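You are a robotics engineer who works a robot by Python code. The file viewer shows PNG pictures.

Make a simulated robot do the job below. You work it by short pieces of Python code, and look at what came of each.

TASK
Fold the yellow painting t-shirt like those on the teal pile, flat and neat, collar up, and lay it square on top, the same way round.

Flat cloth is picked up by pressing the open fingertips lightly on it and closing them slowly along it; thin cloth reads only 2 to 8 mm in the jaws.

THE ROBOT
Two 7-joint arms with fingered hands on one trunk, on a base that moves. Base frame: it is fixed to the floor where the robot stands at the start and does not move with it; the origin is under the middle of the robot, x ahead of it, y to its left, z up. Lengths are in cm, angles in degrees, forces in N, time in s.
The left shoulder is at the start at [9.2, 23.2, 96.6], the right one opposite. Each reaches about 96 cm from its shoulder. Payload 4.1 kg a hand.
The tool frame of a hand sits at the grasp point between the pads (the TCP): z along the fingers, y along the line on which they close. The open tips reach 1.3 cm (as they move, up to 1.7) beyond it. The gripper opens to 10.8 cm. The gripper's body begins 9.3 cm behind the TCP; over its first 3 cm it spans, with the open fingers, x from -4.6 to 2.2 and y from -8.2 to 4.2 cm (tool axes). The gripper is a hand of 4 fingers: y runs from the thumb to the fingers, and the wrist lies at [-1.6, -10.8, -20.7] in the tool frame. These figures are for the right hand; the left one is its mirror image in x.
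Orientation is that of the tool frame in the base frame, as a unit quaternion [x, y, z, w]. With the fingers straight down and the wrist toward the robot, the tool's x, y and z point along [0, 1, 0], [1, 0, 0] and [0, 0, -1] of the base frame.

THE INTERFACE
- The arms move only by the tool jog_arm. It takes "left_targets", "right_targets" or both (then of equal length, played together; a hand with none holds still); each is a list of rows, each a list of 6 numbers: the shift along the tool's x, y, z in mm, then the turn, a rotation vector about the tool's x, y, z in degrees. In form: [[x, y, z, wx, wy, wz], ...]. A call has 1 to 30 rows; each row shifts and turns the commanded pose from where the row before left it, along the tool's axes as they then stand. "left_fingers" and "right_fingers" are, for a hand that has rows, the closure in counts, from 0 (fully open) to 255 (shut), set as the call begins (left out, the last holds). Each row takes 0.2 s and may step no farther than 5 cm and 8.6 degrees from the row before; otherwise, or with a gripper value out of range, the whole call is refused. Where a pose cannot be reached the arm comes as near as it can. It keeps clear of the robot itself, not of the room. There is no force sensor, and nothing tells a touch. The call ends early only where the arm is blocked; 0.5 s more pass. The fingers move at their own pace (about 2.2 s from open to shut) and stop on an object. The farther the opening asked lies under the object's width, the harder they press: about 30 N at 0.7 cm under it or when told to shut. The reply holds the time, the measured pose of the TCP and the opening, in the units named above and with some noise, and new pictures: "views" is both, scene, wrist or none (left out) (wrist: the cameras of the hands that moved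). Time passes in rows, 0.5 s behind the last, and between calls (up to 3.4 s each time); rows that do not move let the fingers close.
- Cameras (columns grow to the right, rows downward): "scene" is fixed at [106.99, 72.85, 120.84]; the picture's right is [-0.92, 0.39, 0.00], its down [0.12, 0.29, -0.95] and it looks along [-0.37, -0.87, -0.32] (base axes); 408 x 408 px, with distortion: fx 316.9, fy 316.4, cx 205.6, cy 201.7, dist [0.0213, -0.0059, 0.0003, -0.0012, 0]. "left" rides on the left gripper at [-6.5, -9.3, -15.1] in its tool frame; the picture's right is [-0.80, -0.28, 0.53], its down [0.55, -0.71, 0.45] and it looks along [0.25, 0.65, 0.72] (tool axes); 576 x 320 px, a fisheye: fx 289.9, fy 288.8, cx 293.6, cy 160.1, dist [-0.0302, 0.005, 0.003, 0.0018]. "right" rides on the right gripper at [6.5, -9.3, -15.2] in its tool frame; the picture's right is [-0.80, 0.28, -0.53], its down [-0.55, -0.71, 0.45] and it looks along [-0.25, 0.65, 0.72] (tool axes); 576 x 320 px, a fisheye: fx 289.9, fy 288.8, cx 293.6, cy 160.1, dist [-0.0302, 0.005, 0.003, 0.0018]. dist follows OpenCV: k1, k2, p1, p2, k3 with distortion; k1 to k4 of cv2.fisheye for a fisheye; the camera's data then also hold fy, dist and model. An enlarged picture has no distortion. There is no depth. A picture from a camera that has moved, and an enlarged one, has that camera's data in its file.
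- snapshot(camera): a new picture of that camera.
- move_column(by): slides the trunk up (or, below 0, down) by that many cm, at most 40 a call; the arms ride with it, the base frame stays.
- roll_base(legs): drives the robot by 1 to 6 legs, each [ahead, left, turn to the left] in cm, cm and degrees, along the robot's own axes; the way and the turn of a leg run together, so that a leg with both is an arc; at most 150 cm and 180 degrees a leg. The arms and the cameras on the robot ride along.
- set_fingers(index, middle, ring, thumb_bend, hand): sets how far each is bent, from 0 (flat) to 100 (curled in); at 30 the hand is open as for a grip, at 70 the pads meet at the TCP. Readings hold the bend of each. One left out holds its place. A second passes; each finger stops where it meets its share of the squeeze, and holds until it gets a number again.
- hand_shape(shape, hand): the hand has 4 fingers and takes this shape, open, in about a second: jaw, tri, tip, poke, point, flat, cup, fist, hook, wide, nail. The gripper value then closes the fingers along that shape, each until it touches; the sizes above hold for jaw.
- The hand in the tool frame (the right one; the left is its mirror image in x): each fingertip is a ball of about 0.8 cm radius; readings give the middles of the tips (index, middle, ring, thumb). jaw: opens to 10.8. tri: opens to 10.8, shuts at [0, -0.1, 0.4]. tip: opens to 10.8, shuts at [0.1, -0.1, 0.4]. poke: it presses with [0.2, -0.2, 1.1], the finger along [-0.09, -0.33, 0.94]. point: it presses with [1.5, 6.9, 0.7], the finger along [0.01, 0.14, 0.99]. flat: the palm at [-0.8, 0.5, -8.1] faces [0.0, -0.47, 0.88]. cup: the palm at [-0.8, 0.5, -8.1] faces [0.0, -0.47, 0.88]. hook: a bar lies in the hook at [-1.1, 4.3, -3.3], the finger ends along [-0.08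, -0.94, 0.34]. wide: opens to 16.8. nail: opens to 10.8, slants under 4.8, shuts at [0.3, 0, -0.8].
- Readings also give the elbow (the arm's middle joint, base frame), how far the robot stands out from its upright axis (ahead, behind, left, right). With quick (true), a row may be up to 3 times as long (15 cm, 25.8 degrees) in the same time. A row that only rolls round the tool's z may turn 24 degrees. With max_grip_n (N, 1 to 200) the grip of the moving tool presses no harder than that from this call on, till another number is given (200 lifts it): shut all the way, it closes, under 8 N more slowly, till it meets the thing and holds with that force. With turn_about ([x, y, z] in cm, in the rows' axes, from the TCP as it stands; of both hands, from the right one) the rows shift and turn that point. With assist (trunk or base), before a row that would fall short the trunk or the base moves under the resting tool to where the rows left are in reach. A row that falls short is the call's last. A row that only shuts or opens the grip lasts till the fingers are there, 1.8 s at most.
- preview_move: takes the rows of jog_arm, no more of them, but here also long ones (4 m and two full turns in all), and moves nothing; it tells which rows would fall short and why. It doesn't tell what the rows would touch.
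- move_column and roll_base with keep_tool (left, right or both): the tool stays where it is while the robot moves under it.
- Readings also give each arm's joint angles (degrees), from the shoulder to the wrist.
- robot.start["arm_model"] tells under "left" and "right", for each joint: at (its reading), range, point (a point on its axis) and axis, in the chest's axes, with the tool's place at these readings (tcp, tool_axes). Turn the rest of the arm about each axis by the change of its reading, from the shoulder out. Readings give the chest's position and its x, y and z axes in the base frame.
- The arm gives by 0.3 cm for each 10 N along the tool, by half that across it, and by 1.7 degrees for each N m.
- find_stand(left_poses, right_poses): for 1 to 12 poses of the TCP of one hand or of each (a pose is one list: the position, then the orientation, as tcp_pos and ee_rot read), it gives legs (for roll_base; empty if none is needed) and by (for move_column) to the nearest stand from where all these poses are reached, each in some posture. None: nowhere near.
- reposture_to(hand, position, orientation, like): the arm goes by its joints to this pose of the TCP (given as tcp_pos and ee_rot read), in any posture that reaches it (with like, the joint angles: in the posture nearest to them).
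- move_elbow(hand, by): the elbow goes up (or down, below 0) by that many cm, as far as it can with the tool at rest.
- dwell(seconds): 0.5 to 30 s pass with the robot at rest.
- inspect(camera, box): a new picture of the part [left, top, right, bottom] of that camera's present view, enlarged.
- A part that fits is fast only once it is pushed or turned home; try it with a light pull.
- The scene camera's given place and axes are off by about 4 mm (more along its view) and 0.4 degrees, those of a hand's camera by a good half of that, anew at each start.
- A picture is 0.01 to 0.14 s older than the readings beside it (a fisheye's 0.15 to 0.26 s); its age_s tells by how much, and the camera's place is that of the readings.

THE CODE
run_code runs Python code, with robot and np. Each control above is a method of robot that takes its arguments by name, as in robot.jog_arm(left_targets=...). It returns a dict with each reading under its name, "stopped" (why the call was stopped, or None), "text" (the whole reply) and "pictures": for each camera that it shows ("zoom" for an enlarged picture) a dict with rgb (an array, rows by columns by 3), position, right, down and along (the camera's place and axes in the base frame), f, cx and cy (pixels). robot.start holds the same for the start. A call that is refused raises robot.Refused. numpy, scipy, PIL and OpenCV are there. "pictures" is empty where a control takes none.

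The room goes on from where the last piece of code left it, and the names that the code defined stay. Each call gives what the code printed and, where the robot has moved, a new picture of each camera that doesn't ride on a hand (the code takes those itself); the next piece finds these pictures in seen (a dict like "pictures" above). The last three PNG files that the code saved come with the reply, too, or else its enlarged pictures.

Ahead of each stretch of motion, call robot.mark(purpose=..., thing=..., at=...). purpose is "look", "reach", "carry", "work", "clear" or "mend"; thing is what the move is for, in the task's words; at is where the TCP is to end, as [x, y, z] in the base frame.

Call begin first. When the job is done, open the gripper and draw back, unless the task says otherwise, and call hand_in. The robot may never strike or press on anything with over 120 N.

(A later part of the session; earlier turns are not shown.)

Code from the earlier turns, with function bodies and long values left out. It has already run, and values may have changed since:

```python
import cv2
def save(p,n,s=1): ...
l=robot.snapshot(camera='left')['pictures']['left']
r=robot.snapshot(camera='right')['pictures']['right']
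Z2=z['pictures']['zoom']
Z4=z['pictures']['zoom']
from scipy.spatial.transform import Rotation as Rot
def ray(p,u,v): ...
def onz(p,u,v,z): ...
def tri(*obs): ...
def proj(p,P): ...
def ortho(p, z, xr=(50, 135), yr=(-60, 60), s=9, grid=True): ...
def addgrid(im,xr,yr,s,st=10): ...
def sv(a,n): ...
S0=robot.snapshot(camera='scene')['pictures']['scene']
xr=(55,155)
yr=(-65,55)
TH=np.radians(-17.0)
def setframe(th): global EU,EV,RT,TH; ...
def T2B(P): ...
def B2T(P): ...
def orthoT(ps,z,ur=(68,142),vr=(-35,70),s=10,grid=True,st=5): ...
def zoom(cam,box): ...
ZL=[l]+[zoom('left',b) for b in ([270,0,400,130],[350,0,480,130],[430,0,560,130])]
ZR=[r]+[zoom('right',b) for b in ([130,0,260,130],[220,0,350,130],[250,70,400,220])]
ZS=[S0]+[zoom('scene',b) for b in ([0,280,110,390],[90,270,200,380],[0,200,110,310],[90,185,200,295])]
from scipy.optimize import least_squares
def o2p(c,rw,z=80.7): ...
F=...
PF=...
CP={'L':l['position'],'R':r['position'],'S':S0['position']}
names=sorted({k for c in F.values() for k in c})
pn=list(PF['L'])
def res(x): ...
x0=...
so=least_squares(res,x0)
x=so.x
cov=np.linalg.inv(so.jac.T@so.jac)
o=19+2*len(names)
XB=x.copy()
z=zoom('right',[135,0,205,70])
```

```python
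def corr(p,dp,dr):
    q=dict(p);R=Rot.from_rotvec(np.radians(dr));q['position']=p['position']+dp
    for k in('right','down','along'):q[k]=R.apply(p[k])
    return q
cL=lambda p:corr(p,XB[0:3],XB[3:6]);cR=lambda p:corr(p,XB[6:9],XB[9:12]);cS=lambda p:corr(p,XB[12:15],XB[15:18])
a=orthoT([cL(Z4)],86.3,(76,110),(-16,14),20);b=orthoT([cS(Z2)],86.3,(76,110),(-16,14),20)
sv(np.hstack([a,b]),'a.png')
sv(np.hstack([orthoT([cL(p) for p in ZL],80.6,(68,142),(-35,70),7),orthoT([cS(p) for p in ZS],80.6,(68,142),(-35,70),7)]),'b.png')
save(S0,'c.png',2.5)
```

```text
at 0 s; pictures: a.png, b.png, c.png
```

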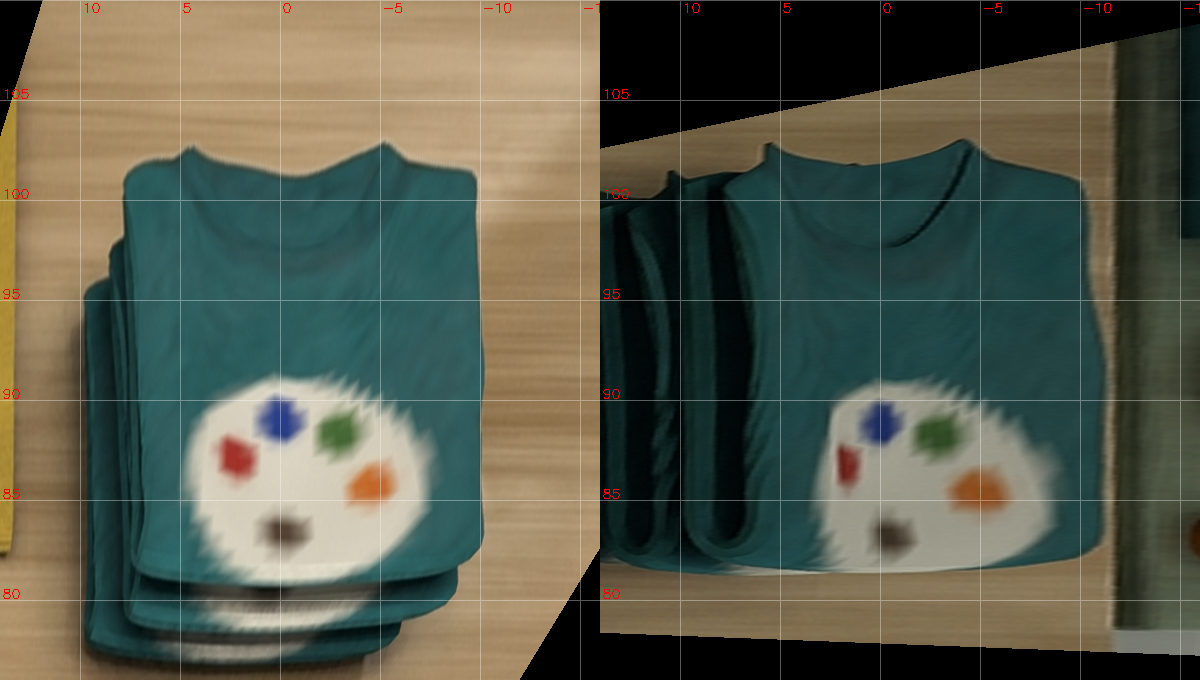

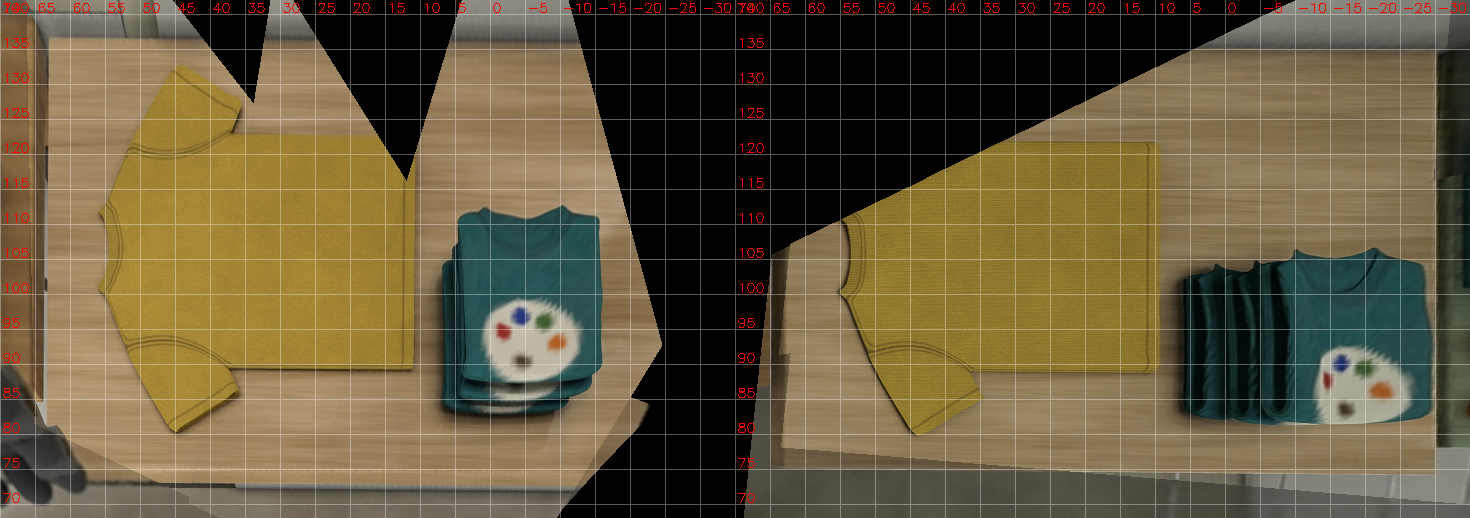

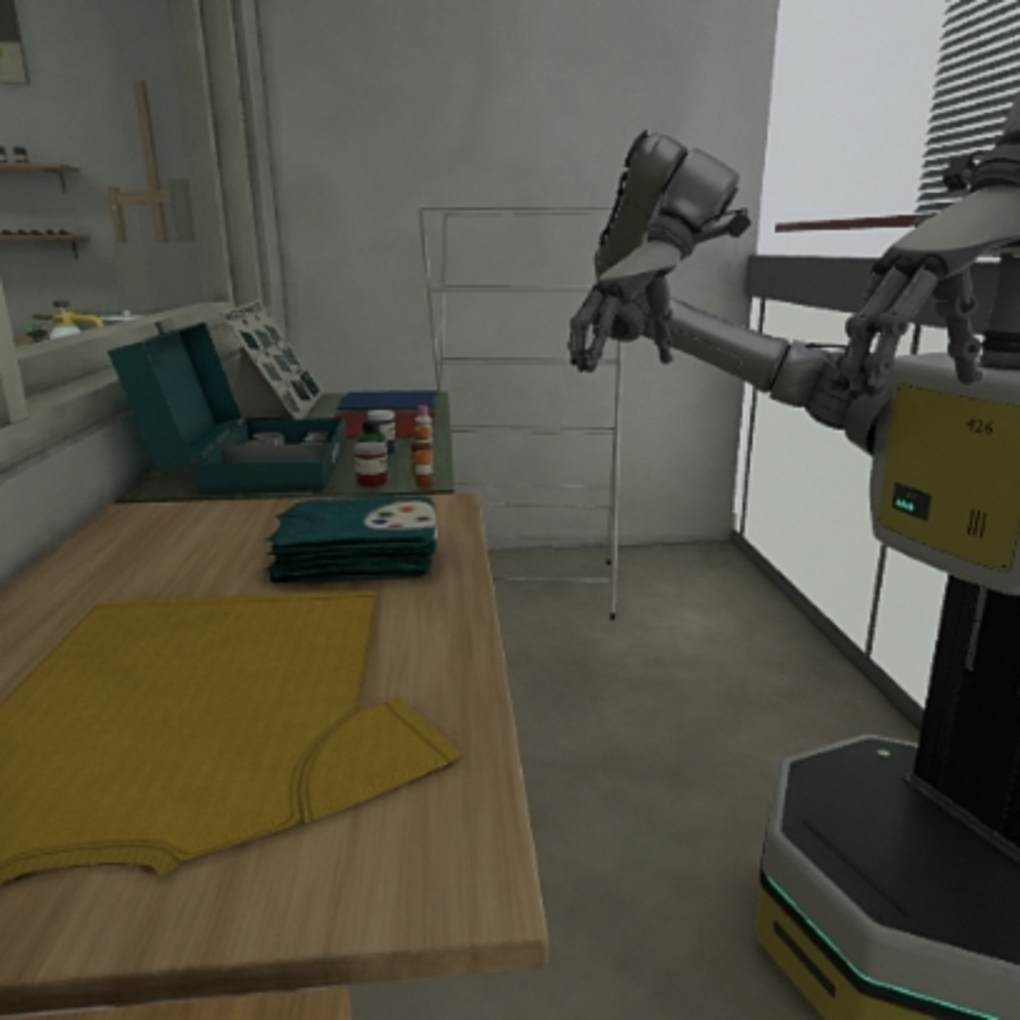

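```python
AM=robot.start['arm_model']
def rodr(a,t):
    K=np.array([[0,-a[2],a[1]],[a[2],0,-a[0]],[-a[1],a[0],0]]);return np.eye(3)+np.sin(t)*K+(1-np.cos(t))*K@K
ARM={h:dict(at=np.array(m['at']),rng=np.array(m['range']),pt=np.array(m['point']),ax=np.array(m['axis'])/np.linalg.norm(m['axis'],axis=1)[:,None],tcp=np.array(m['tcp']),R=Rot.from_matrix(np.array(m['tool_axes']).T).as_matrix()) for h,m in AM.items()}
def fk(h,q):
    m=ARM[h];R=np.eye(3);t=np.zeros(3);P=[];A=[]
    for i in range(7):
        P.append(R@m['pt'][i]+t);A.append(R@m['ax'][i])
        Ri=rodr(m['ax'][i],np.radians(q[i]-m['at'][i]));t=t+R@(m['pt'][i]-Ri@m['pt'][i]);R=R@Ri
    return R@m['tcp']+t,R@m['R'],np.array(P),np.array(A)
def ik(h,p,R,q0,it=150):
    m=ARM[h];q=np.array(q0,float);mid=m['rng'].mean(1);hw=(m['rng'][:,1]-m['rng'][:,0])/2
    for k in range(it):
        x,Rx,P,A=fk(h,q);e=np.r_[(p-x)/30,Rot.from_matrix(R@Rx.T).as_rotvec()]
        J=np.vstack([np.cross(A,x-P).T/30,A.T]);Ji=J.T@np.linalg.inv(J@J.T+1e-3*np.eye(6))
        s=(q-mid)/hw;g=-s**5*.15*(k<it-15)
        d=Ji@e+(np.eye(7)-Ji@J)@g;d*=min(1,.25/max(1e-9,np.abs(d).max()))
        q=np.clip(q+np.degrees(d),m['rng'][:,0]+1,m['rng'][:,1]-1)
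    return q,np.linalg.norm(e[:3])*30,np.degrees(np.linalg.norm(e[3:])),np.minimum(q-m['rng'][:,0],m['rng'][:,1]-q).min()
R0=np.array([[0,1,0],[1,0,0],[0,0,-1.]]).T
def ori(yaw,tu=0,tv=0):
    # table frame. tu: fingertips swing toward +u ; tv: fingertips swing toward +v
    return Rot.from_rotvec(np.radians([tv,-tu,0])).as_matrix()@Rot.from_euler('z',yaw,degrees=True).as_matrix()@R0
def chk(h,poses,st,q0=None,pr=True):
    Rb=Rot.from_euler('z',st[2],degrees=True).as_matrix();c=np.array([st[0],st[1],st[3]]);q=ARM[h]['at'] if q0 is None else q0;out=[]
    for p,R in poses:
        q,ep,er,mg=ik(h,Rb.T@(np.array(p)-c),Rb.T@R,q,80);el=Rb@fk(h,q)[2][3]+c
        out.append((ep,er,mg))
        if pr:print(h[0],np.round(p),q.round(),'err %.1f %.1f margin %.0f'%(ep,er,mg),'elbow',el.round())
    return out
PL=[((82.7,43.3,82),ori(-90)),((96,43.3,93),ori(-90,-20)),((108,43.3,84),ori(-90,-50)),((127.5,43,82),ori(-90)),((114,43,93),ori(-90,30)),((102,43,84),ori(-90,60))]
PR=[((90,16,82),ori(90)),((96,16,87),ori(90,-20)),((102,16,84),ori(90,-50)),((120,16,82),ori(90)),((114,16,87),ori(90,30)),((108,16,84),ori(90,60))]
for st in [(50,29,0,120),(55,29,0,126),(55,29,0,135)]:
    print(st);chk('left',PL,st);chk('right',PR,st)
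```

```text
(50, 29, 0, 120)
l [83. 43. 82.] [  96.   59. -129.  131. -131.    8. -158.] err 0.0 0.0 margin 13 elbow [ 89.  74. 129.]
l [96. 43. 93.] [ 122.   42. -146.  105. -158.  -43.  -98.] err 0.1 0.1 margin 1 elbow [ 90.  61. 141.]
l [108.  43.  84.] [  85.   19. -139.   30. -162.  -99.  -71.] err 0.0 0.0 margin 2 elbow [ 97.  53. 114.]
l [128.  43.  82.] [  82.   12. -137.    3. -163.  -78.  -94.] err 2.2 4.7 margin 1 elbow [ 96.  49. 111.]
l [114  43  93] [ 115.   51. -134.  102. -145.   -7. -144.] err 0.0 0.0 margin 13 elbow [ 90.  67. 138.]
l [102  43  84] [  42.   66.  -67.  134. -163.   38. -171.] err 5.8 23.8 margin 1 elbow [ 77.  84. 108.]
r [90 16 82] [  46.   62.  -65.  116.  -90.   48. -171.] err 3.4 47.3 margin 1 elbow [ 80. -24. 108.]
r [96 16 87] [  36.   38.  -29.   91.  -89.   94. -171.] err 3.6 50.2 margin 1 elbow [ 82. -14.  96.]
r [102  16  84] [  49.   23.  -31.   41.  -85.  112. -171.] err 4.5 61.7 margin 1 elbow [89. -4. 97.]
r [120  16  82] [  68.   20.  -38.   13.  -87.   79. -171.] err 7.6 106.3 margin 1 elbow [ 95.   2. 108.]
r [114  16  87] [  58.   55.  -63.   91.  -90.   39. -171.] err 5.1 70.3 margin 1 elbow [ 86. -20. 111.]
r [108  16  84] [  50.   63.  -71.  124. -163.   33. -171.] err 4.4 19.8 margin 1 elbow [ 81. -24. 109.]
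(55, 29, 0, 126)
l [83. 43. 82.] [  76.   60. -117.  134. -145.   20. -155.] err 0.0 0.0 margin 10 elbow [ 92.  78. 125.]
l [96. 43. 93.] [ 116.   40. -146.  111. -153.  -34. -108.] err 0.1 0.2 margin 1 elbow [ 97.  61. 144.]
l [108.  43.  84.] [  85.   20. -142.   44. -162.  -88.  -78.] err 0.0 0.0 margin 2 elbow [102.  54. 120.]
l [128.  43.  82.] [  88.   19. -144.   35. -158.  -58. -105.] err 0.0 0.0 margin 3 elbow [102.  53. 123.]
l [114  43  93] [ 102.   56. -123.  109. -147.    4. -153.] err 0.0 0.0 margin 17 elbow [ 95.  72. 138.]
l [102  43  84] [  27.   63.  -63.  137. -163.   40. -171.] err 9.1 35.9 margin 1 elbow [ 77.  84. 108.]
r [90 16 82] [  89.   52. -126.  123. -142.    8. -148.] err 0.0 0.0 margin 21 elbow [ 97. -14. 130.]
r [96 16 87] [ 108.   35. -145.  105. -148.  -31. -114.] err 0.0 0.0 margin 2 elbow [100.  -1. 138.]
r [102  16  84] [  91.   24. -143.   64. -160.  -74.  -83.] err 0.0 0.0 margin 4 elbow [102.   3. 125.]
r [120  16  82] [  97.   26. -144.   64. -153.  -41. -114.] err 0.0 0.0 margin 3 elbow [102.   3. 130.]
r [114  16  87] [  91.   54. -116.  105. -150.    8. -156.] err 0.0 0.0 margin 14 elbow [ 96. -14. 131.]
r [108  16  84] [  36.   60.  -66.  127. -163.   36. -171.] err 7.3 31.1 margin 1 elbow [ 82. -25. 109.]
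(55, 29, 0, 135)
l [83. 43. 82.] [  63.   55. -115.  122. -151.   17. -157.] err 0.0 0.0 margin 13 elbow [ 92.  77. 126.]
l [96. 43. 93.] [ 104.   35. -146.  103. -149.  -31. -116.] err 0.0 0.0 margin 1 elbow [100.  60. 145.]
l [108.  43.  84.] [  68.   11. -138.   14. -163.  -98.  -77.] err 2.0 4.9 margin 1 elbow [ 98.  51. 117.]
l [128.  43.  82.] [  75.   13. -135.   17. -163.  -61. -104.] err 3.3 7.7 margin 1 elbow [100.  52. 122.]
l [114  43  93] [  86.   54. -114.  103. -152.    7. -158.] err 0.0 0.0 margin 12 elbow [ 96.  73. 138.]
l [102  43  84] [  18.   55.  -60.  125. -163.   32. -171.] err 10.4 46.7 margin 1 elbow [ 74.  82. 111.]
r [90 16 82] [  75.   48. -122.  112. -147.    7. -152.] err 0.0 0.0 margin 17 elbow [ 97. -14. 130.]
r [96 16 87] [  96.   31. -144.   96. -148.  -30. -119.] err 0.0 0.0 margin 3 elbow [102.  -1. 139.]
r [102  16  84] [  78.   17. -143.   47. -161.  -78.  -84.] err 0.0 0.0 margin 3 elbow [101.   4. 124.]
r [120  16  82] [  85.   20. -143.   50. -153.  -43. -116.] err 0.0 0.0 margin 4 elbow [102.   4. 130.]
r [114  16  87] [  76.   50. -109.   97. -155.    8. -160.] err 0.0 0.0 margin 9 elbow [ 96. -14. 132.]
r [108  16  84] [  26.   52.  -62.  116. -163.   28. -171.] err 8.7 42.0 margin 1 elbow [ 78. -22. 112.]
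at 0 s; pictures: none, as the robot has not moved
```

```python
save(zoom('left',[270,20,570,320]),'a.png',1.5);save(zoom('right',[60,0,380,320]),'b.png',1.5);save(zoom('scene',[180,60,408,408]),'c.png',2)
```

```text
at 0 s; pictures: a.png, b.png, c.png
```

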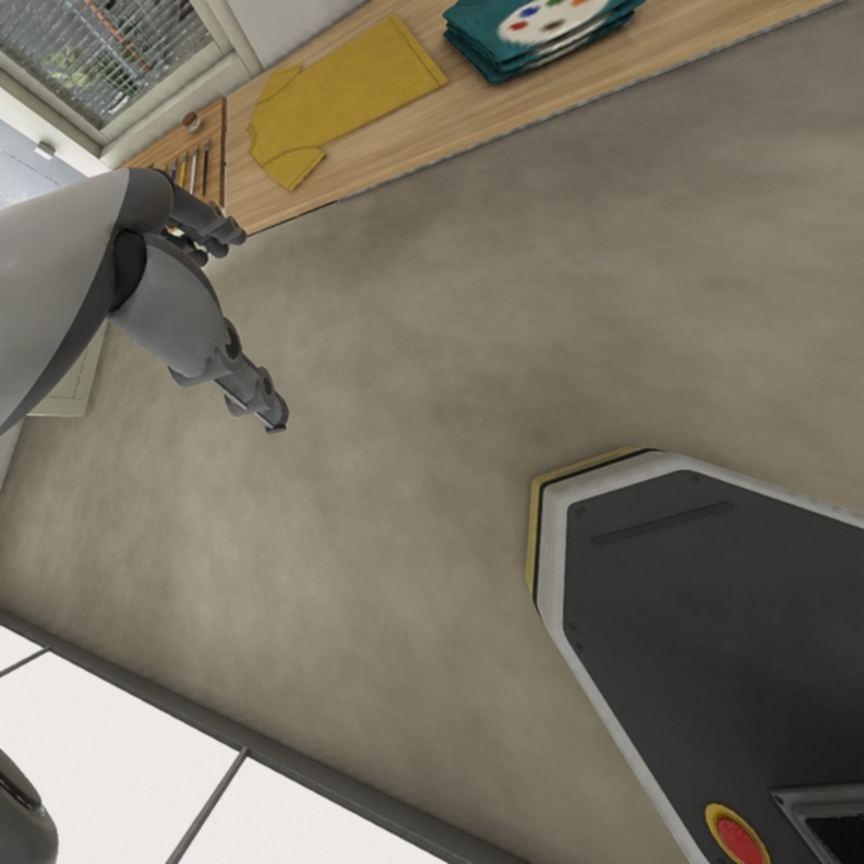

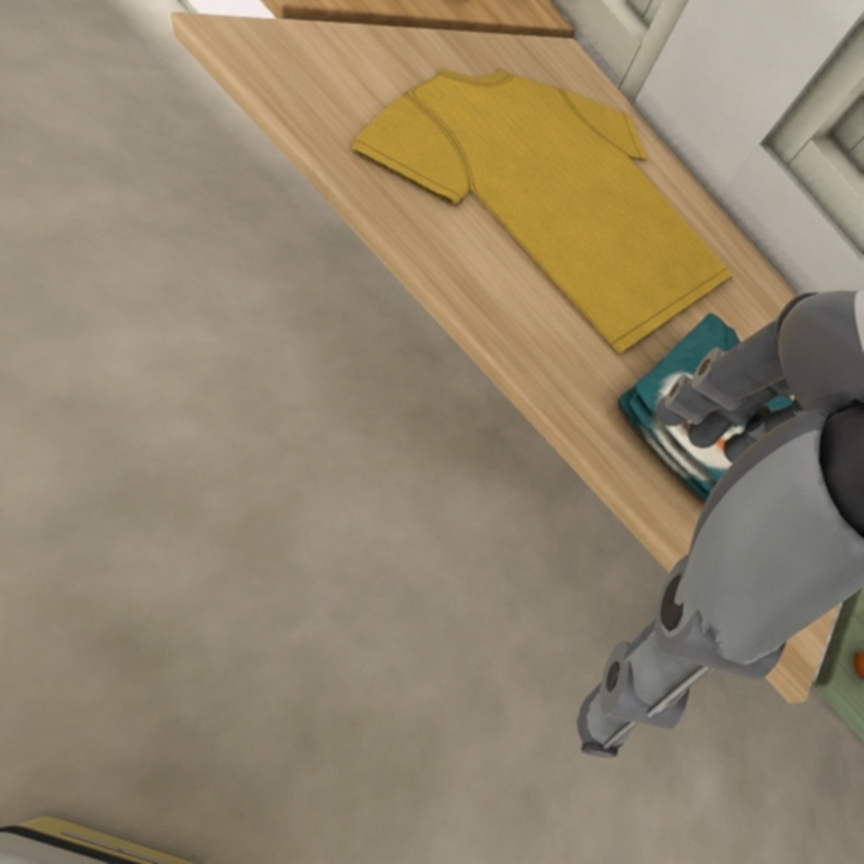

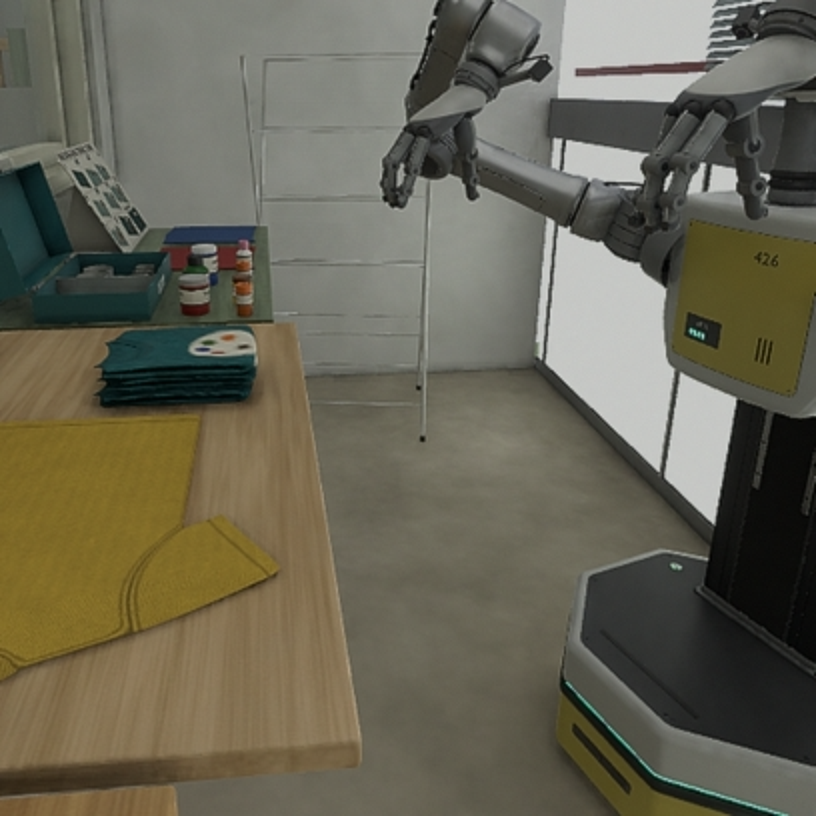

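```python
QB=[60,40,-50,90,80,-80,0]
for st in [(46,29,0,118),(52,29,0,122)]:
    print(st);chk('left',PL,st,QB);chk('right',PR,st,QB)
print('present branch, yaw limit')
for st in [(48,29,0,120),(54,29,0,125)]:
  for P in [(83,43,82),(104,43,84),(127,43,82)]:
    print(st,P,[(y,round(o[0],1),round(o[2])) for y,o in zip(range(0,-91,-15),chk('left',[(P,ori(y)) for y in range(0,-91,-15)],st,None,False))])
```

```text
(46, 29, 0, 118)
l [83. 43. 82.] [ 27.  62. -48. 143.  69. -62. -14.] err 2.2 2.8 margin 1 elbow [ 68.  85. 100.]
l [96. 43. 93.] [ 56.  58. -47. 113. 114. -76. -23.] err 0.0 0.0 margin 31 elbow [ 81.  79. 109.]
l [108.  43.  84.] [  66.   18.  -26.   30.   95. -114.  -46.] err 0.7 3.3 margin 1 elbow [ 91.  56. 104.]
l [128.  43.  82.] [ 72.  20. -40.  30.  91. -80. -76.] err 2.9 0.8 margin 28 elbow [ 92.  55. 108.]
l [114  43  93] [ 50.  51. -43. 112.  70. -58. -39.] err 0.0 0.0 margin 32 elbow [ 81.  77. 104.]
l [102  43  84] [ 15.  50. -49. 129.   5. -36. -29.] err 0.0 0.0 margin 15 elbow [64. 80. 91.]
r [90 16 82] [ 37.  59. -51. 134.  76. -61. -18.] err 0.0 0.0 margin 10 elbow [ 74. -24. 102.]
r [96 16 87] [ 53.  54. -51. 111. 109. -72. -25.] err 0.0 0.0 margin 33 elbow [ 81. -20. 106.]
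r [102  16  84] [ 61.  34. -54.  62. 125. -99. -34.] err 0.0 0.0 margin 16 elbow [ 88.  -8. 104.]
r [120  16  82] [ 64.  32. -49.  60.  97. -74. -60.] err 0.0 0.0 margin 41 elbow [ 89.  -6. 105.]
r [114  16  87] [ 49.  51. -52. 109.  66. -50. -38.] err 0.0 0.0 margin 35 elbow [ 81. -19. 103.]
r [108  16  84] [ 23.  47. -50. 121.  11. -34. -31.] err 0.0 0.0 margin 23 elbow [ 69. -20.  92.]
(52, 29, 0, 122)
l [83. 43. 82.] [ 17.  63. -54. 143.  55. -59. -12.] err 6.0 7.5 margin 1 elbow [ 69.  85. 102.]
l [96. 43. 93.] [ 49.  61. -49. 124. 109. -70. -19.] err 0.0 0.0 margin 20 elbow [ 84.  82. 111.]
l [108.  43.  84.] [  59.   32.  -55.   55.  123. -100.  -40.] err 0.0 0.0 margin 15 elbow [ 94.  65. 106.]
l [128.  43.  82.] [ 64.  26. -47.  47.  95. -75. -70.] err 0.0 0.0 margin 40 elbow [ 96.  61. 108.]
l [114  43  93] [ 43.  55. -48. 122.  62. -53. -31.] err 0.0 0.0 margin 22 elbow [ 83.  80. 107.]
l [102  43  84] [  7.  51. -53. 130. -10. -32. -22.] err 0.0 0.0 margin 14 elbow [65. 81. 94.]
r [90 16 82] [ 28.  59. -55. 140.  64. -59. -15.] err 0.0 0.0 margin 4 elbow [ 75. -25. 102.]
r [96 16 87] [ 46.  57. -54. 121. 102. -66. -22.] err 0.0 0.0 margin 23 elbow [ 84. -22. 108.]
r [102  16  84] [ 52.  39. -54.  77. 123. -92. -31.] err 0.0 0.0 margin 23 elbow [ 90. -12. 104.]
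r [120  16  82] [ 55.  38. -51.  79.  93. -67. -52.] err 0.0 0.0 margin 48 elbow [ 92. -11. 106.]
r [114  16  87] [ 41.  52. -53. 118.  55. -48. -32.] err 0.0 0.0 margin 26 elbow [ 83. -21. 104.]
r [108  16  84] [ 14.  47. -52. 124.  -0. -32. -28.] err 0.0 0.0 margin 20 elbow [ 69. -21.  94.]
present branch, yaw limit
(48, 29, 0, 120) (83, 43, 82) [(0, np.float64(2.7), 1), (-15, np.float64(4.6), 1), (-30, np.float64(2.9), 1), (-45, np.float64(0.0), 1), (-60, np.float64(0.0), 6), (-75, np.float64(0.0), 11), (-90, np.float64(0.0), 15)]
(48, 29, 0, 120) (104, 43, 84) [(0, np.float64(0.0), 27), (-15, np.float64(0.0), 29), (-30, np.float64(0.0), 33), (-45, np.float64(0.0), 32), (-60, np.float64(0.0), 8), (-75, np.float64(0.0), 4), (-90, np.float64(0.0), 2)]
(48, 29, 0, 120) (127, 43, 82) [(0, np.float64(0.0), 46), (-15, np.float64(0.0), 19), (-30, np.float64(1.1), 1), (-45, np.float64(3.4), 1), (-60, np.float64(6.1), 1), (-75, np.float64(27.5), 1), (-90, np.float64(37.2), 1)]
(54, 29, 0, 125) (83, 43, 82) [(0, np.float64(1.4), 1), (-15, np.float64(3.6), 1), (-30, np.float64(3.7), 1), (-45, np.float64(4.0), 1), (-60, np.float64(10.2), 1), (-75, np.float64(0.0), 6), (-90, np.float64(0.0), 11)]
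(54, 29, 0, 125) (104, 43, 84) [(0, np.float64(0.0), 16), (-15, np.float64(0.0), 17), (-30, np.float64(0.0), 23), (-45, np.float64(0.0), 29), (-60, np.float64(0.0), 25), (-75, np.float64(0.0), 11), (-90, np.float64(0.0), 6)]
(54, 29, 0, 125) (127, 43, 82) [(0, np.float64(0.0), 39), (-15, np.float64(0.0), 42), (-30, np.float64(0.0), 3), (-45, np.float64(2.6), 1), (-60, np.float64(4.7), 1), (-75, np.float64(7.2), 1), (-90, np.float64(9.8), 1)]
at 0 s; pictures: none, as the robot has not moved
```

```python
ST=dict(robot.start)
def upd(o):
    ST.update({k:v for k,v in o.items() if k!='pictures'})
    if o.get('stopped'):print('STOPPED',o['stopped'])
    return o
def pose(h):
    return B2T(ST[h+'_tcp_pos']),RT.T@Rot.from_quat(ST[h+'_ee_rot']).as_matrix()
def base():
    b=ST['robot x, y, heading'];p=B2T([b[0],b[1],0]);return np.array([p[0],p[1],b[2]-np.degrees(TH),ST['chest position'][2]])
def leg_to(u,v,hd):
    b=base();d=Rot.from_euler('z',-b[2],degrees=True).apply([u-b[0],v-b[1],0]);t=np.radians(hd-b[2])
    k=1 if abs(t)<1e-4 else (t/2)/np.sin(t/2)
    d=Rot.from_euler('z',-t/2).apply(d)*k
    return [float(d[0]),float(d[1]),float(hd-b[2])]
def mark(pu,th,at): robot.mark(purpose=pu,thing=th,at=[round(float(a),1) for a in T2B(at)])
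def show():
    print('base',base().round(1))
    for h in('left','right'):
        p,R=pose(h);print(h,p.round(2),'z',R[:,2].round(2),'y',R[:,1].round(2),'gap',ST[h+'_finger_gap'],ST[h+'_joint angles'])
mark('reach','yellow t-shirt',(92,54,130))
upd(robot.move_column(by=22))
lg=leg_to(41,29,0);print(lg)
o=upd(robot.roll_base(legs=[lg]));show()
l1=robot.snapshot(camera='left')['pictures']['left'];r1=robot.snapshot(camera='right')['pictures']['right']
save(l1,'l.png',2);save(r1,'r.png',2)
```

```text
[45.060063742291895, 22.947731673305302, -16.9]
base [ 40.3  30.    0.2 118.3]
left [ 91.61  54.9  132.47] z [-0.01 -0.   -1.  ] y [ 1.    0.   -0.01] gap 10.79 [93.0, 73.2, -33.7, 100.9, -93.2, 110.2, -133.0]
right [ 94.23  13.65 128.92] z [-0.  0. -1.] y [ 1.    0.01 -0.  ] gap 10.76 [97.2, 63.6, -42.6, 102.5, -96.8, 106.8, -122.5]
at 7 s; pictures: scene, l.png, r.png
```

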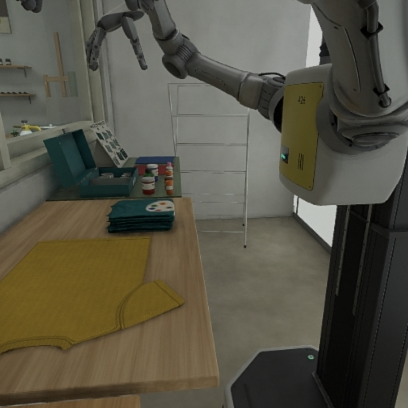

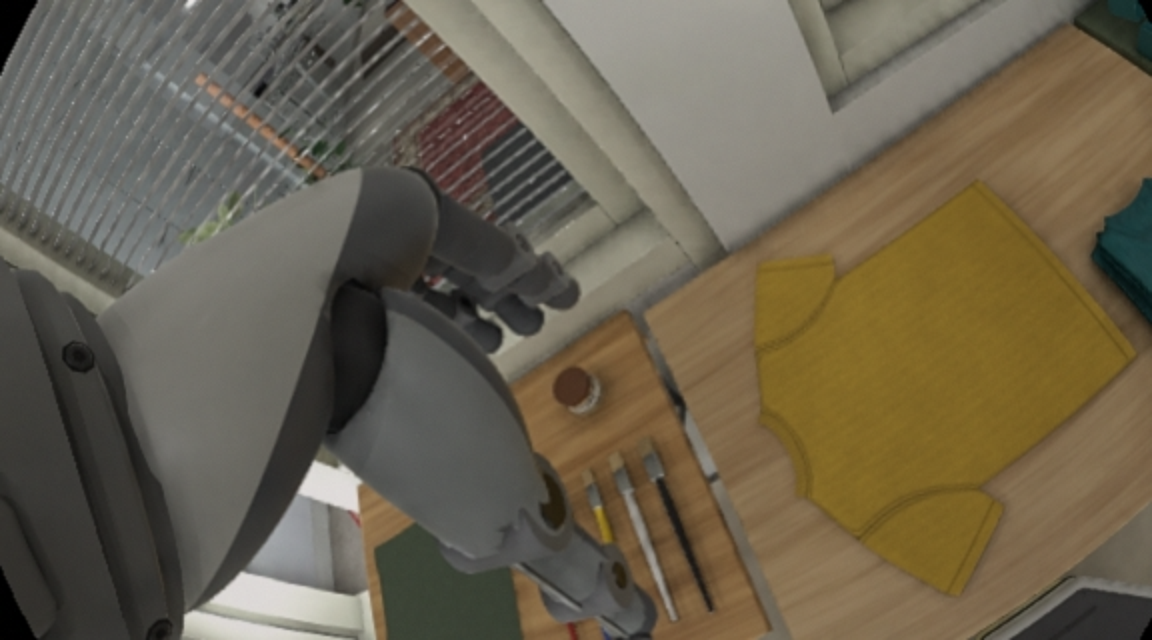

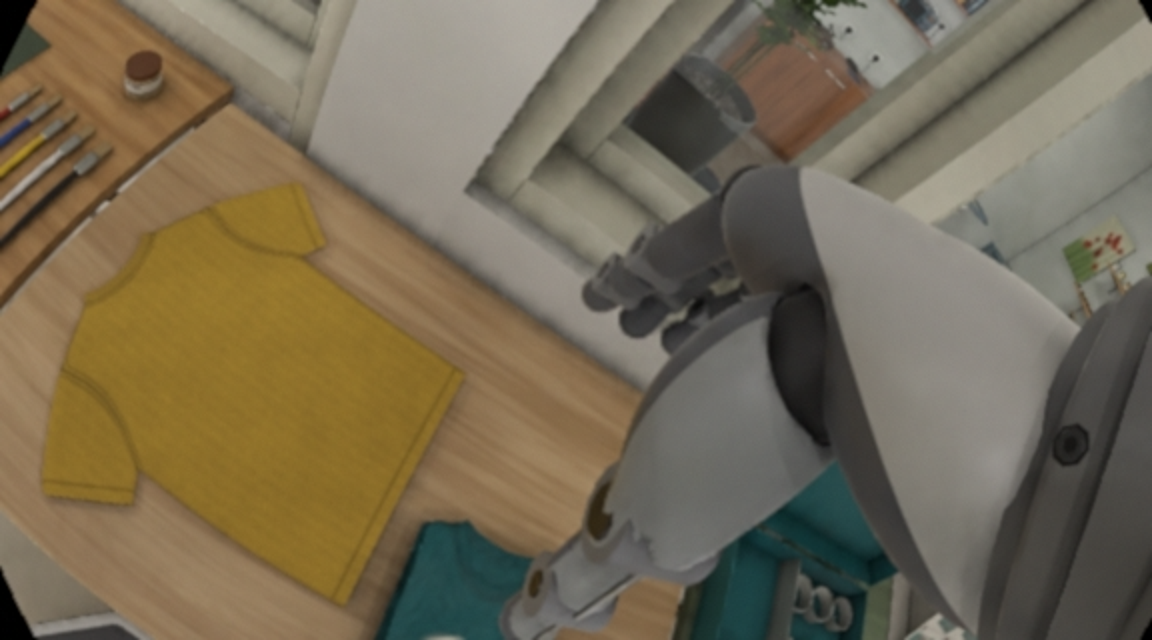

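```python
def zoomat(cam,P,half,p0=None):
    p0=p0 or robot.snapshot(camera=cam)['pictures'][cam]
    u,v=proj(p0,T2B(P));h,w=p0['rgb'].shape[:2]
    u=float(np.clip(u,half,w-half));v=float(np.clip(v,half,h-half))
    return zoom(cam,[u-half,v-half,u+half,v+half])
ZL1=[l1,zoomat('left',(105,33,81),110,l1)];ZR1=[r1,zoomat('right',(105,33,81),120,r1),zoomat('right',(92,0,86),60,r1)]
sv(orthoT(ZL1,81.1),'a.png');sv(orthoT(ZR1,81.1),'b.png')
```

```text
at 7 s; pictures: a.png, b.png
```

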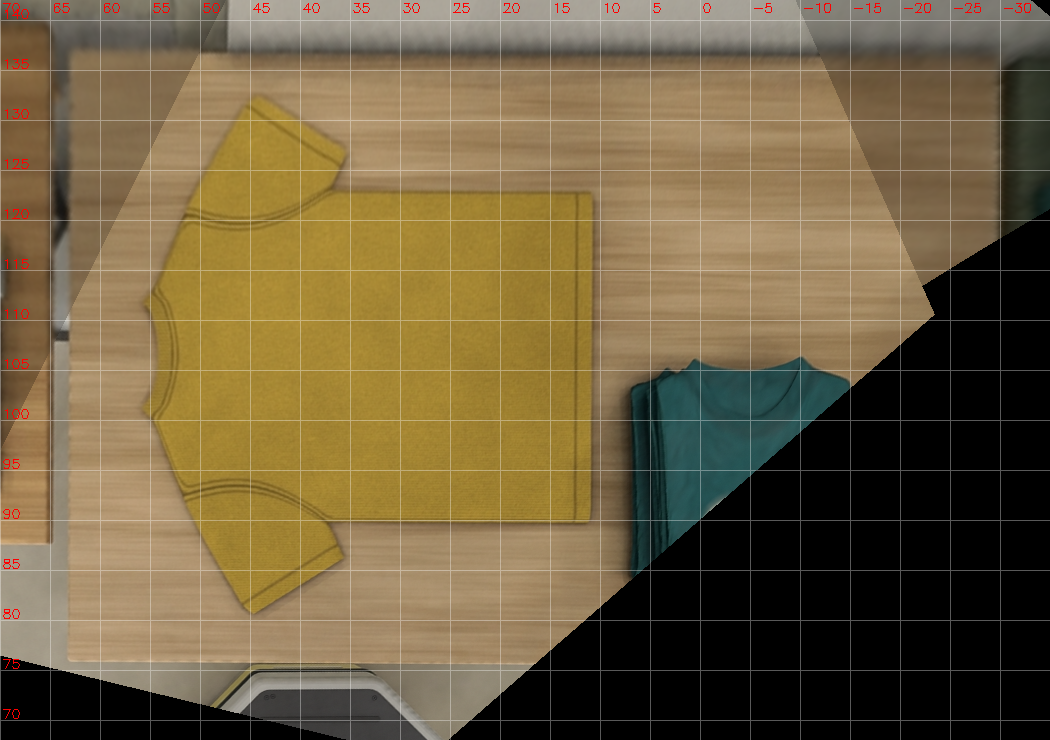

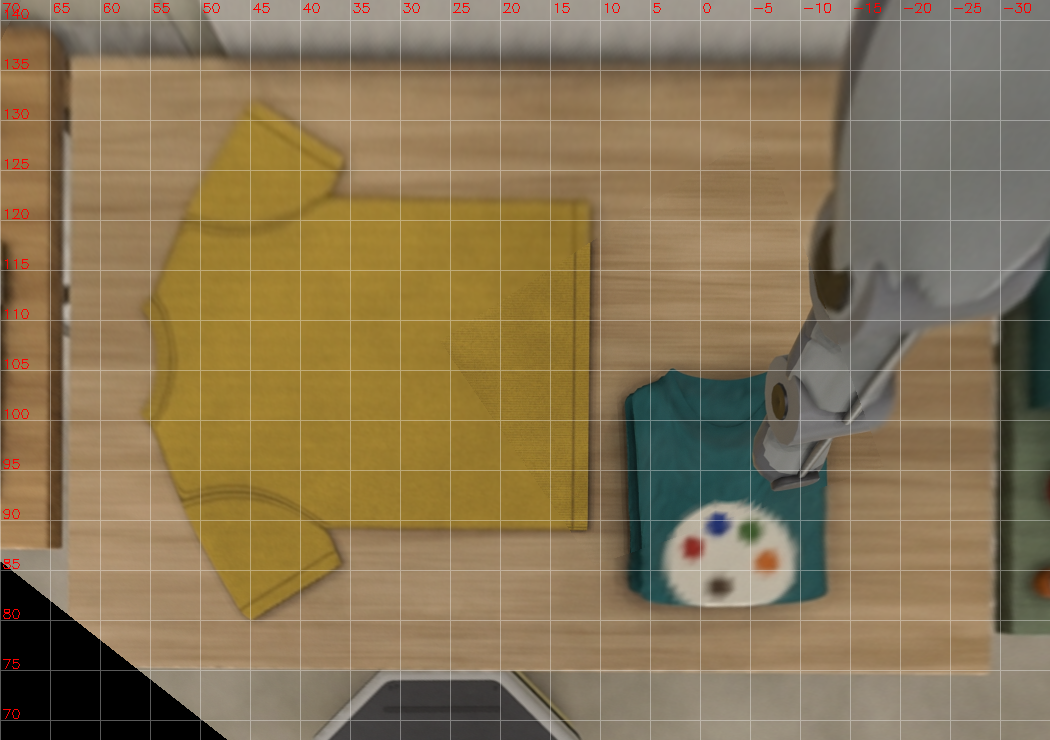

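```python
b=base()
def jpath(h,q0,q1,st):
    Rb=Rot.from_euler('z',st[2],degrees=True).as_matrix();c=np.array([st[0],st[1],st[3]])
    for s in np.linspace(0,1,9):
        x,R,P,A=fk(h,np.array(q0)*(1-s)+np.array(q1)*s);print((Rb@x+c).round(),(Rb@R[:,2]).round(1),'wr',(Rb@P[5]+c).round(),'el',(Rb@P[3]+c).round())
def solve(h,p,R,q0,st=None):
    st=base() if st is None else st
    Rb=Rot.from_euler('z',st[2],degrees=True).as_matrix();c=np.array([st[0],st[1],st[3]])
    return ik(h,Rb.T@(np.array(p)-c),Rb.T@R,q0)
chk('left',PL[:3],b,QB);chk('right',PR[:3],b,QB)
qL=solve('left',(83.5,43.3,96),ori(-90),QB);qR=solve('right',(90.7,16,96),ori(90),QB);print(qL,qR)
jpath('left',ST['left_joint angles'],qL[0],b);print();jpath('right',ST['right_joint angles'],qR[0],b)
```

```text
l [83. 43. 82.] [ 35.  60. -51. 137.  74. -61. -17.] err 0.0 0.0 margin 7 elbow [ 67.  84. 102.]
l [96. 43. 93.] [ 61.  51. -50.  99. 115. -79. -28.] err 0.0 0.0 margin 36 elbow [ 79.  77. 110.]
l [108.  43.  84.] [  74.   15.  -27.   13.   90. -114.  -55.] err 4.5 5.8 margin 1 elbow [ 87.  53. 110.]
r [90 16 82] [ 41.  57. -51. 124.  83. -61. -26.] err 0.0 0.0 margin 20 elbow [ 70. -22. 103.]
r [96 16 87] [ 56.  50. -52.  98. 111. -77. -32.] err 0.0 0.0 margin 38 elbow [ 78. -16. 107.]
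r [102  16  84] [  70.   15.  -28.   18.   93. -114.  -53.] err 0.8 2.8 margin 1 elbow [ 86.   6. 107.]
(array([ 51.34632452,  67.34477699, -43.88743504, 141.08199968,
        94.72500714, -63.68042286, -10.10887653]), np.float64(1.004859173557616e-14), np.float64(2.880225204999571e-15), np.float64(2.9180003150351013)) (array([ 56.85198618,  64.97793366, -47.78520645, 127.83814807,
        99.7226491 , -64.32269538, -19.70555927]), np.float64(2.929642751054232e-14), np.float64(3.086739736800321e-14), np.float64(16.161851925337118))
[ 91.  55. 131.] [ 0.  0. -1.] wr [ 80.  57. 152.] el [ 72.  82. 131.]
[ 85.  43. 130.] [-0.2 -0.4 -0.9] wr [ 80.  56. 149.] el [ 72.  82. 129.]
[ 78.  36. 135.] [-0.6 -0.7 -0.4] wr [ 80.  56. 146.] el [ 73.  82. 127.]
[ 76.  34. 144.] [-0.6 -0.8  0.3] wr [ 82.  57. 144.] el [ 73.  83. 124.]
[ 84.  35. 149.] [-0.1 -0.6  0.8] wr [ 84.  57. 140.] el [ 73.  83. 122.]
[ 96.  37. 144.] [ 0.6 -0.5  0.7] wr [ 86.  57. 136.] el [ 73.  84. 119.]
[102.  38. 129.] [ 0.9 -0.4  0. ] wr [ 87.  56. 130.] el [ 72.  84. 117.]
[ 98.  40. 110.] [ 0.7 -0.2 -0.7] wr [ 87.  55. 123.] el [ 71.  84. 114.]
[84. 43. 96.] [ 0.  0. -1.] wr [ 85.  54. 117.] el [ 70.  85. 112.]

[ 93.  14. 127.] [ 0. -0. -1.] wr [ 82.  12. 148.] el [ 77. -17. 132.]
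[ 86.  24. 127.] [-0.3  0.4 -0.8] wr [ 82.  11. 146.] el [ 77. -17. 130.]
[ 79.  30. 134.] [-0.6  0.7 -0.3] wr [ 83.  10. 145.] el [ 77. -18. 127.]
[ 79.  31. 144.] [-0.5  0.8  0.4] wr [ 85.   8. 143.] el [ 77. -19. 125.]
[ 89.  28. 149.] [-0.   0.6  0.8] wr [ 88.   7. 140.] el [ 77. -20. 122.]
[102.  25. 144.] [0.6 0.5 0.6] wr [ 91.   6. 136.] el [ 76. -21. 120.]
[109.  22. 128.] [ 0.9  0.3 -0. ] wr [ 93.   5. 130.] el [ 75. -22. 117.]
[105.  19. 109.] [ 0.7  0.2 -0.7] wr [ 93.   5. 124.] el [ 74. -22. 115.]
[91. 16. 96.] [ 0.  0. -1.] wr [ 92.   5. 117.] el [ 73. -23. 113.]
at 7 s; pictures: none, as the robot has not moved
```

```python
def repo(h,p,R,q0=QB):
    q=solve(h,p,R,q0)[0]
    return upd(robot.reposture_to(hand=h,position=[float(a) for a in T2B(p)],orientation=[float(a) for a in Rot.from_matrix(RT@R).as_quat()],like=[float(a) for a in q]))
mark('reach','yellow t-shirt, near sleeve',(86,43.3,94))
try:
    o=repo('left',(86,43.3,94),ori(-90));print(o['text'])
except robot.Refused as e: print('refused',e)
show()
```

```text
clock: 11.8
left_tcp_pos: [94.88, 16.25, 93.97]
left_ee_rot: [0.989, -0.149, 0.001, 0.0]
left_finger_gap: 10.8
left_shape: jaw
left_bend: [30.0, 30.0, 30.0, 30.0]
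left_fingertips: [[-0.98, 6.09, 0.37], [1.02, 6.17, 0.47], [2.83, 6.19, 0.0], [0.76, -6.1, 0.25]]
left_joint angles: [49.4, 65.6, -47.9, 137.6, 90.4, -61.8, -14.0]
left_elbow: [92.41, 59.75, 109.97]
right_tcp_pos: [93.91, -14.47, 128.89]
right_ee_rot: [0.802, 0.598, 0.0, -0.002]
right_finger_gap: 10.76
right_shape: jaw
right_bend: [30.0, 30.0, 30.0, 30.0]
right_fingertips: [[0.97, 6.07, 0.47], [-0.98, 6.18, 0.34], [-2.79, 6.22, 0.07], [-0.66, -6.04, 0.23]]
right_joint angles: [97.3, 63.7, -42.7, 102.7, -96.6, 106.6, -122.3]
right_elbow: [68.96, -38.51, 132.09]
trunk travel left (down, up): [-66.9, 27.1]
robot x, y, heading: [47.32, 16.86, -16.8]
stands out: [61.7, 28.9, 61.7, 54.7]
chest position: [47.83, 16.46, 118.35]
chest axes: [[0.9575, -0.2883, -0.0038], [0.2883, 0.9575, -0.0002], [0.0037, -0.0009, 1.0]]
base [ 40.3  30.    0.2 118.4]
left [85.98 43.28 93.97] z [ 0.  0. -1.] y [-0. -1. -0.] gap 10.8 [49.4, 65.6, -47.9, 137.6, 90.4, -61.8, -14.0]
right [ 94.04  13.62 128.89] z [-0.  0. -1.] y [ 1.    0.01 -0.  ] gap 10.76 [97.3, 63.7, -42.7, 102.7, -96.6, 106.6, -122.3]
at 12 s; pictures: scene
```

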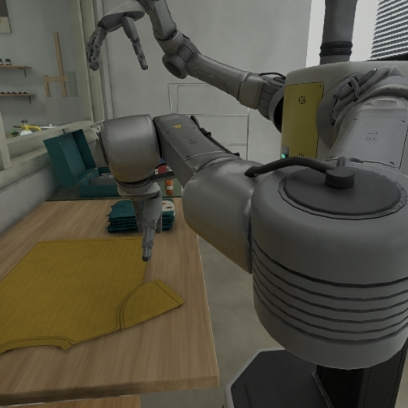

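```python
mark('reach','yellow t-shirt, near hem corner',(91,16,94))
try:
    o=repo('right',(91,16,94),ori(90))
except robot.Refused as e: print('refused',e)
show()
l2=robot.snapshot(camera='left')['pictures']['left'];r2=robot.snapshot(camera='right')['pictures']['right']
save(l2,'l.png',2);save(r2,'r.png',2)
```

```text
base [ 40.3  30.    0.2 118.3]
left [85.98 43.26 93.97] z [ 0.  0. -1.] y [-0. -1. -0.] gap 10.8 [49.6, 65.7, -48.1, 137.6, 90.5, -61.7, -14.0]
right [90.93 16.08 93.98] z [-0.  0. -1.] y [0. 1. 0.] gap 10.76 [52.8, 63.8, -49.1, 128.6, 94.6, -62.4, -20.1]
at 16 s; pictures: scene, l.png, r.png
```

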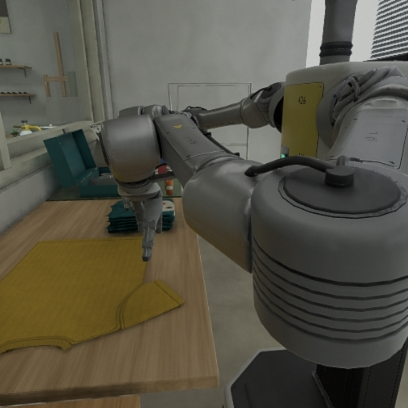

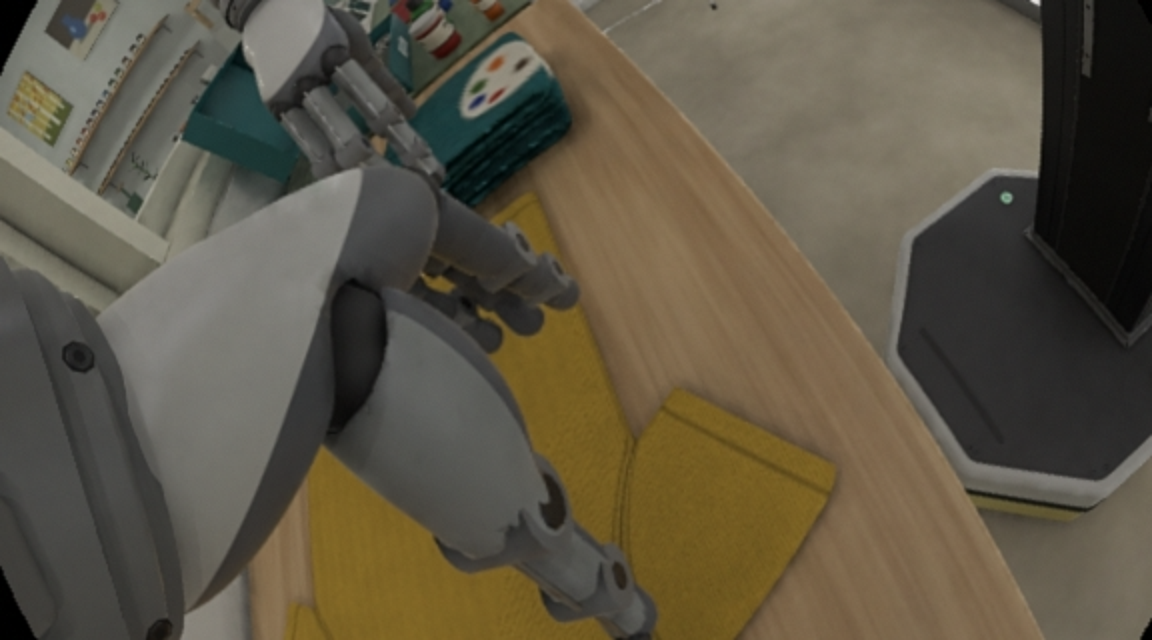

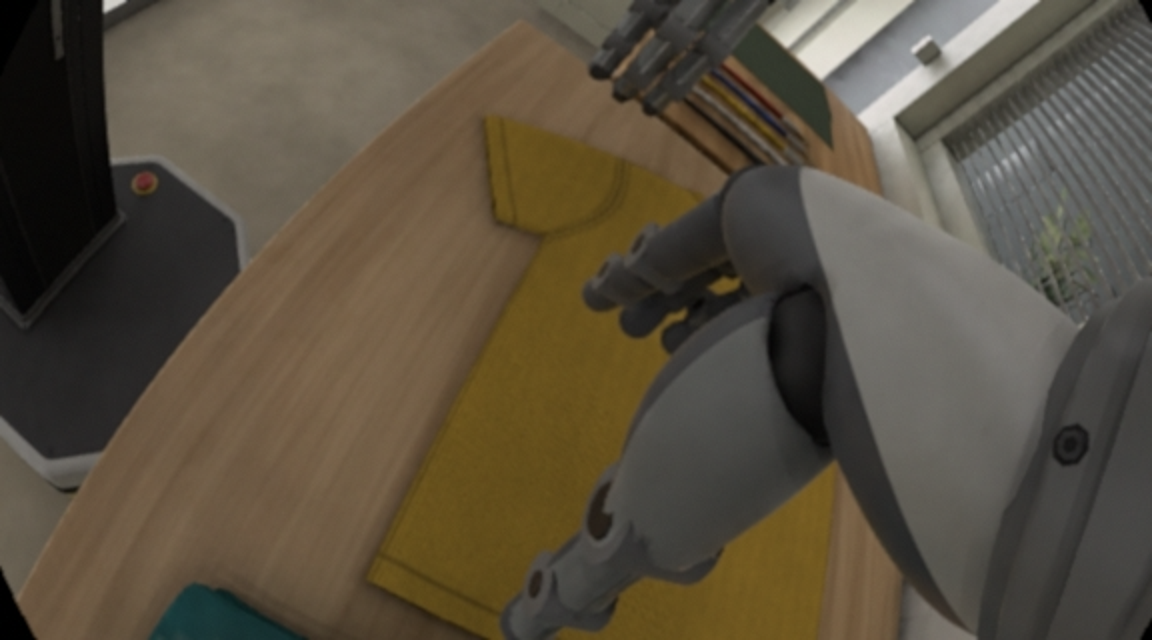

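```python
ZL2=[l2,zoomat('left',(86,36,81),90,l2),zoomat('left',(90,14,81),40,l2)];ZR2=[r2,zoomat('right',(90,16,81),70,r2),zoomat('right',(86,42,81),50,r2)]
ur=(76,98);vr=(6,56)
sv(np.vstack([orthoT(ZL2,81.1,ur,vr,20,False),orthoT(ZR2,81.1,ur,vr,20,False)]),'a.png')
sv(np.vstack([orthoT(ZL1,81.1,ur,vr,20,False),orthoT(ZR1,81.1,ur,vr,20,False)]),'b.png')
sv(np.vstack([orthoT(ZL,81.1,ur,vr,20,False),orthoT(ZR,81.1,ur,vr,20,False)]),'c.png')
```

```text
at 16 s; pictures: a.png, b.png, c.png
```

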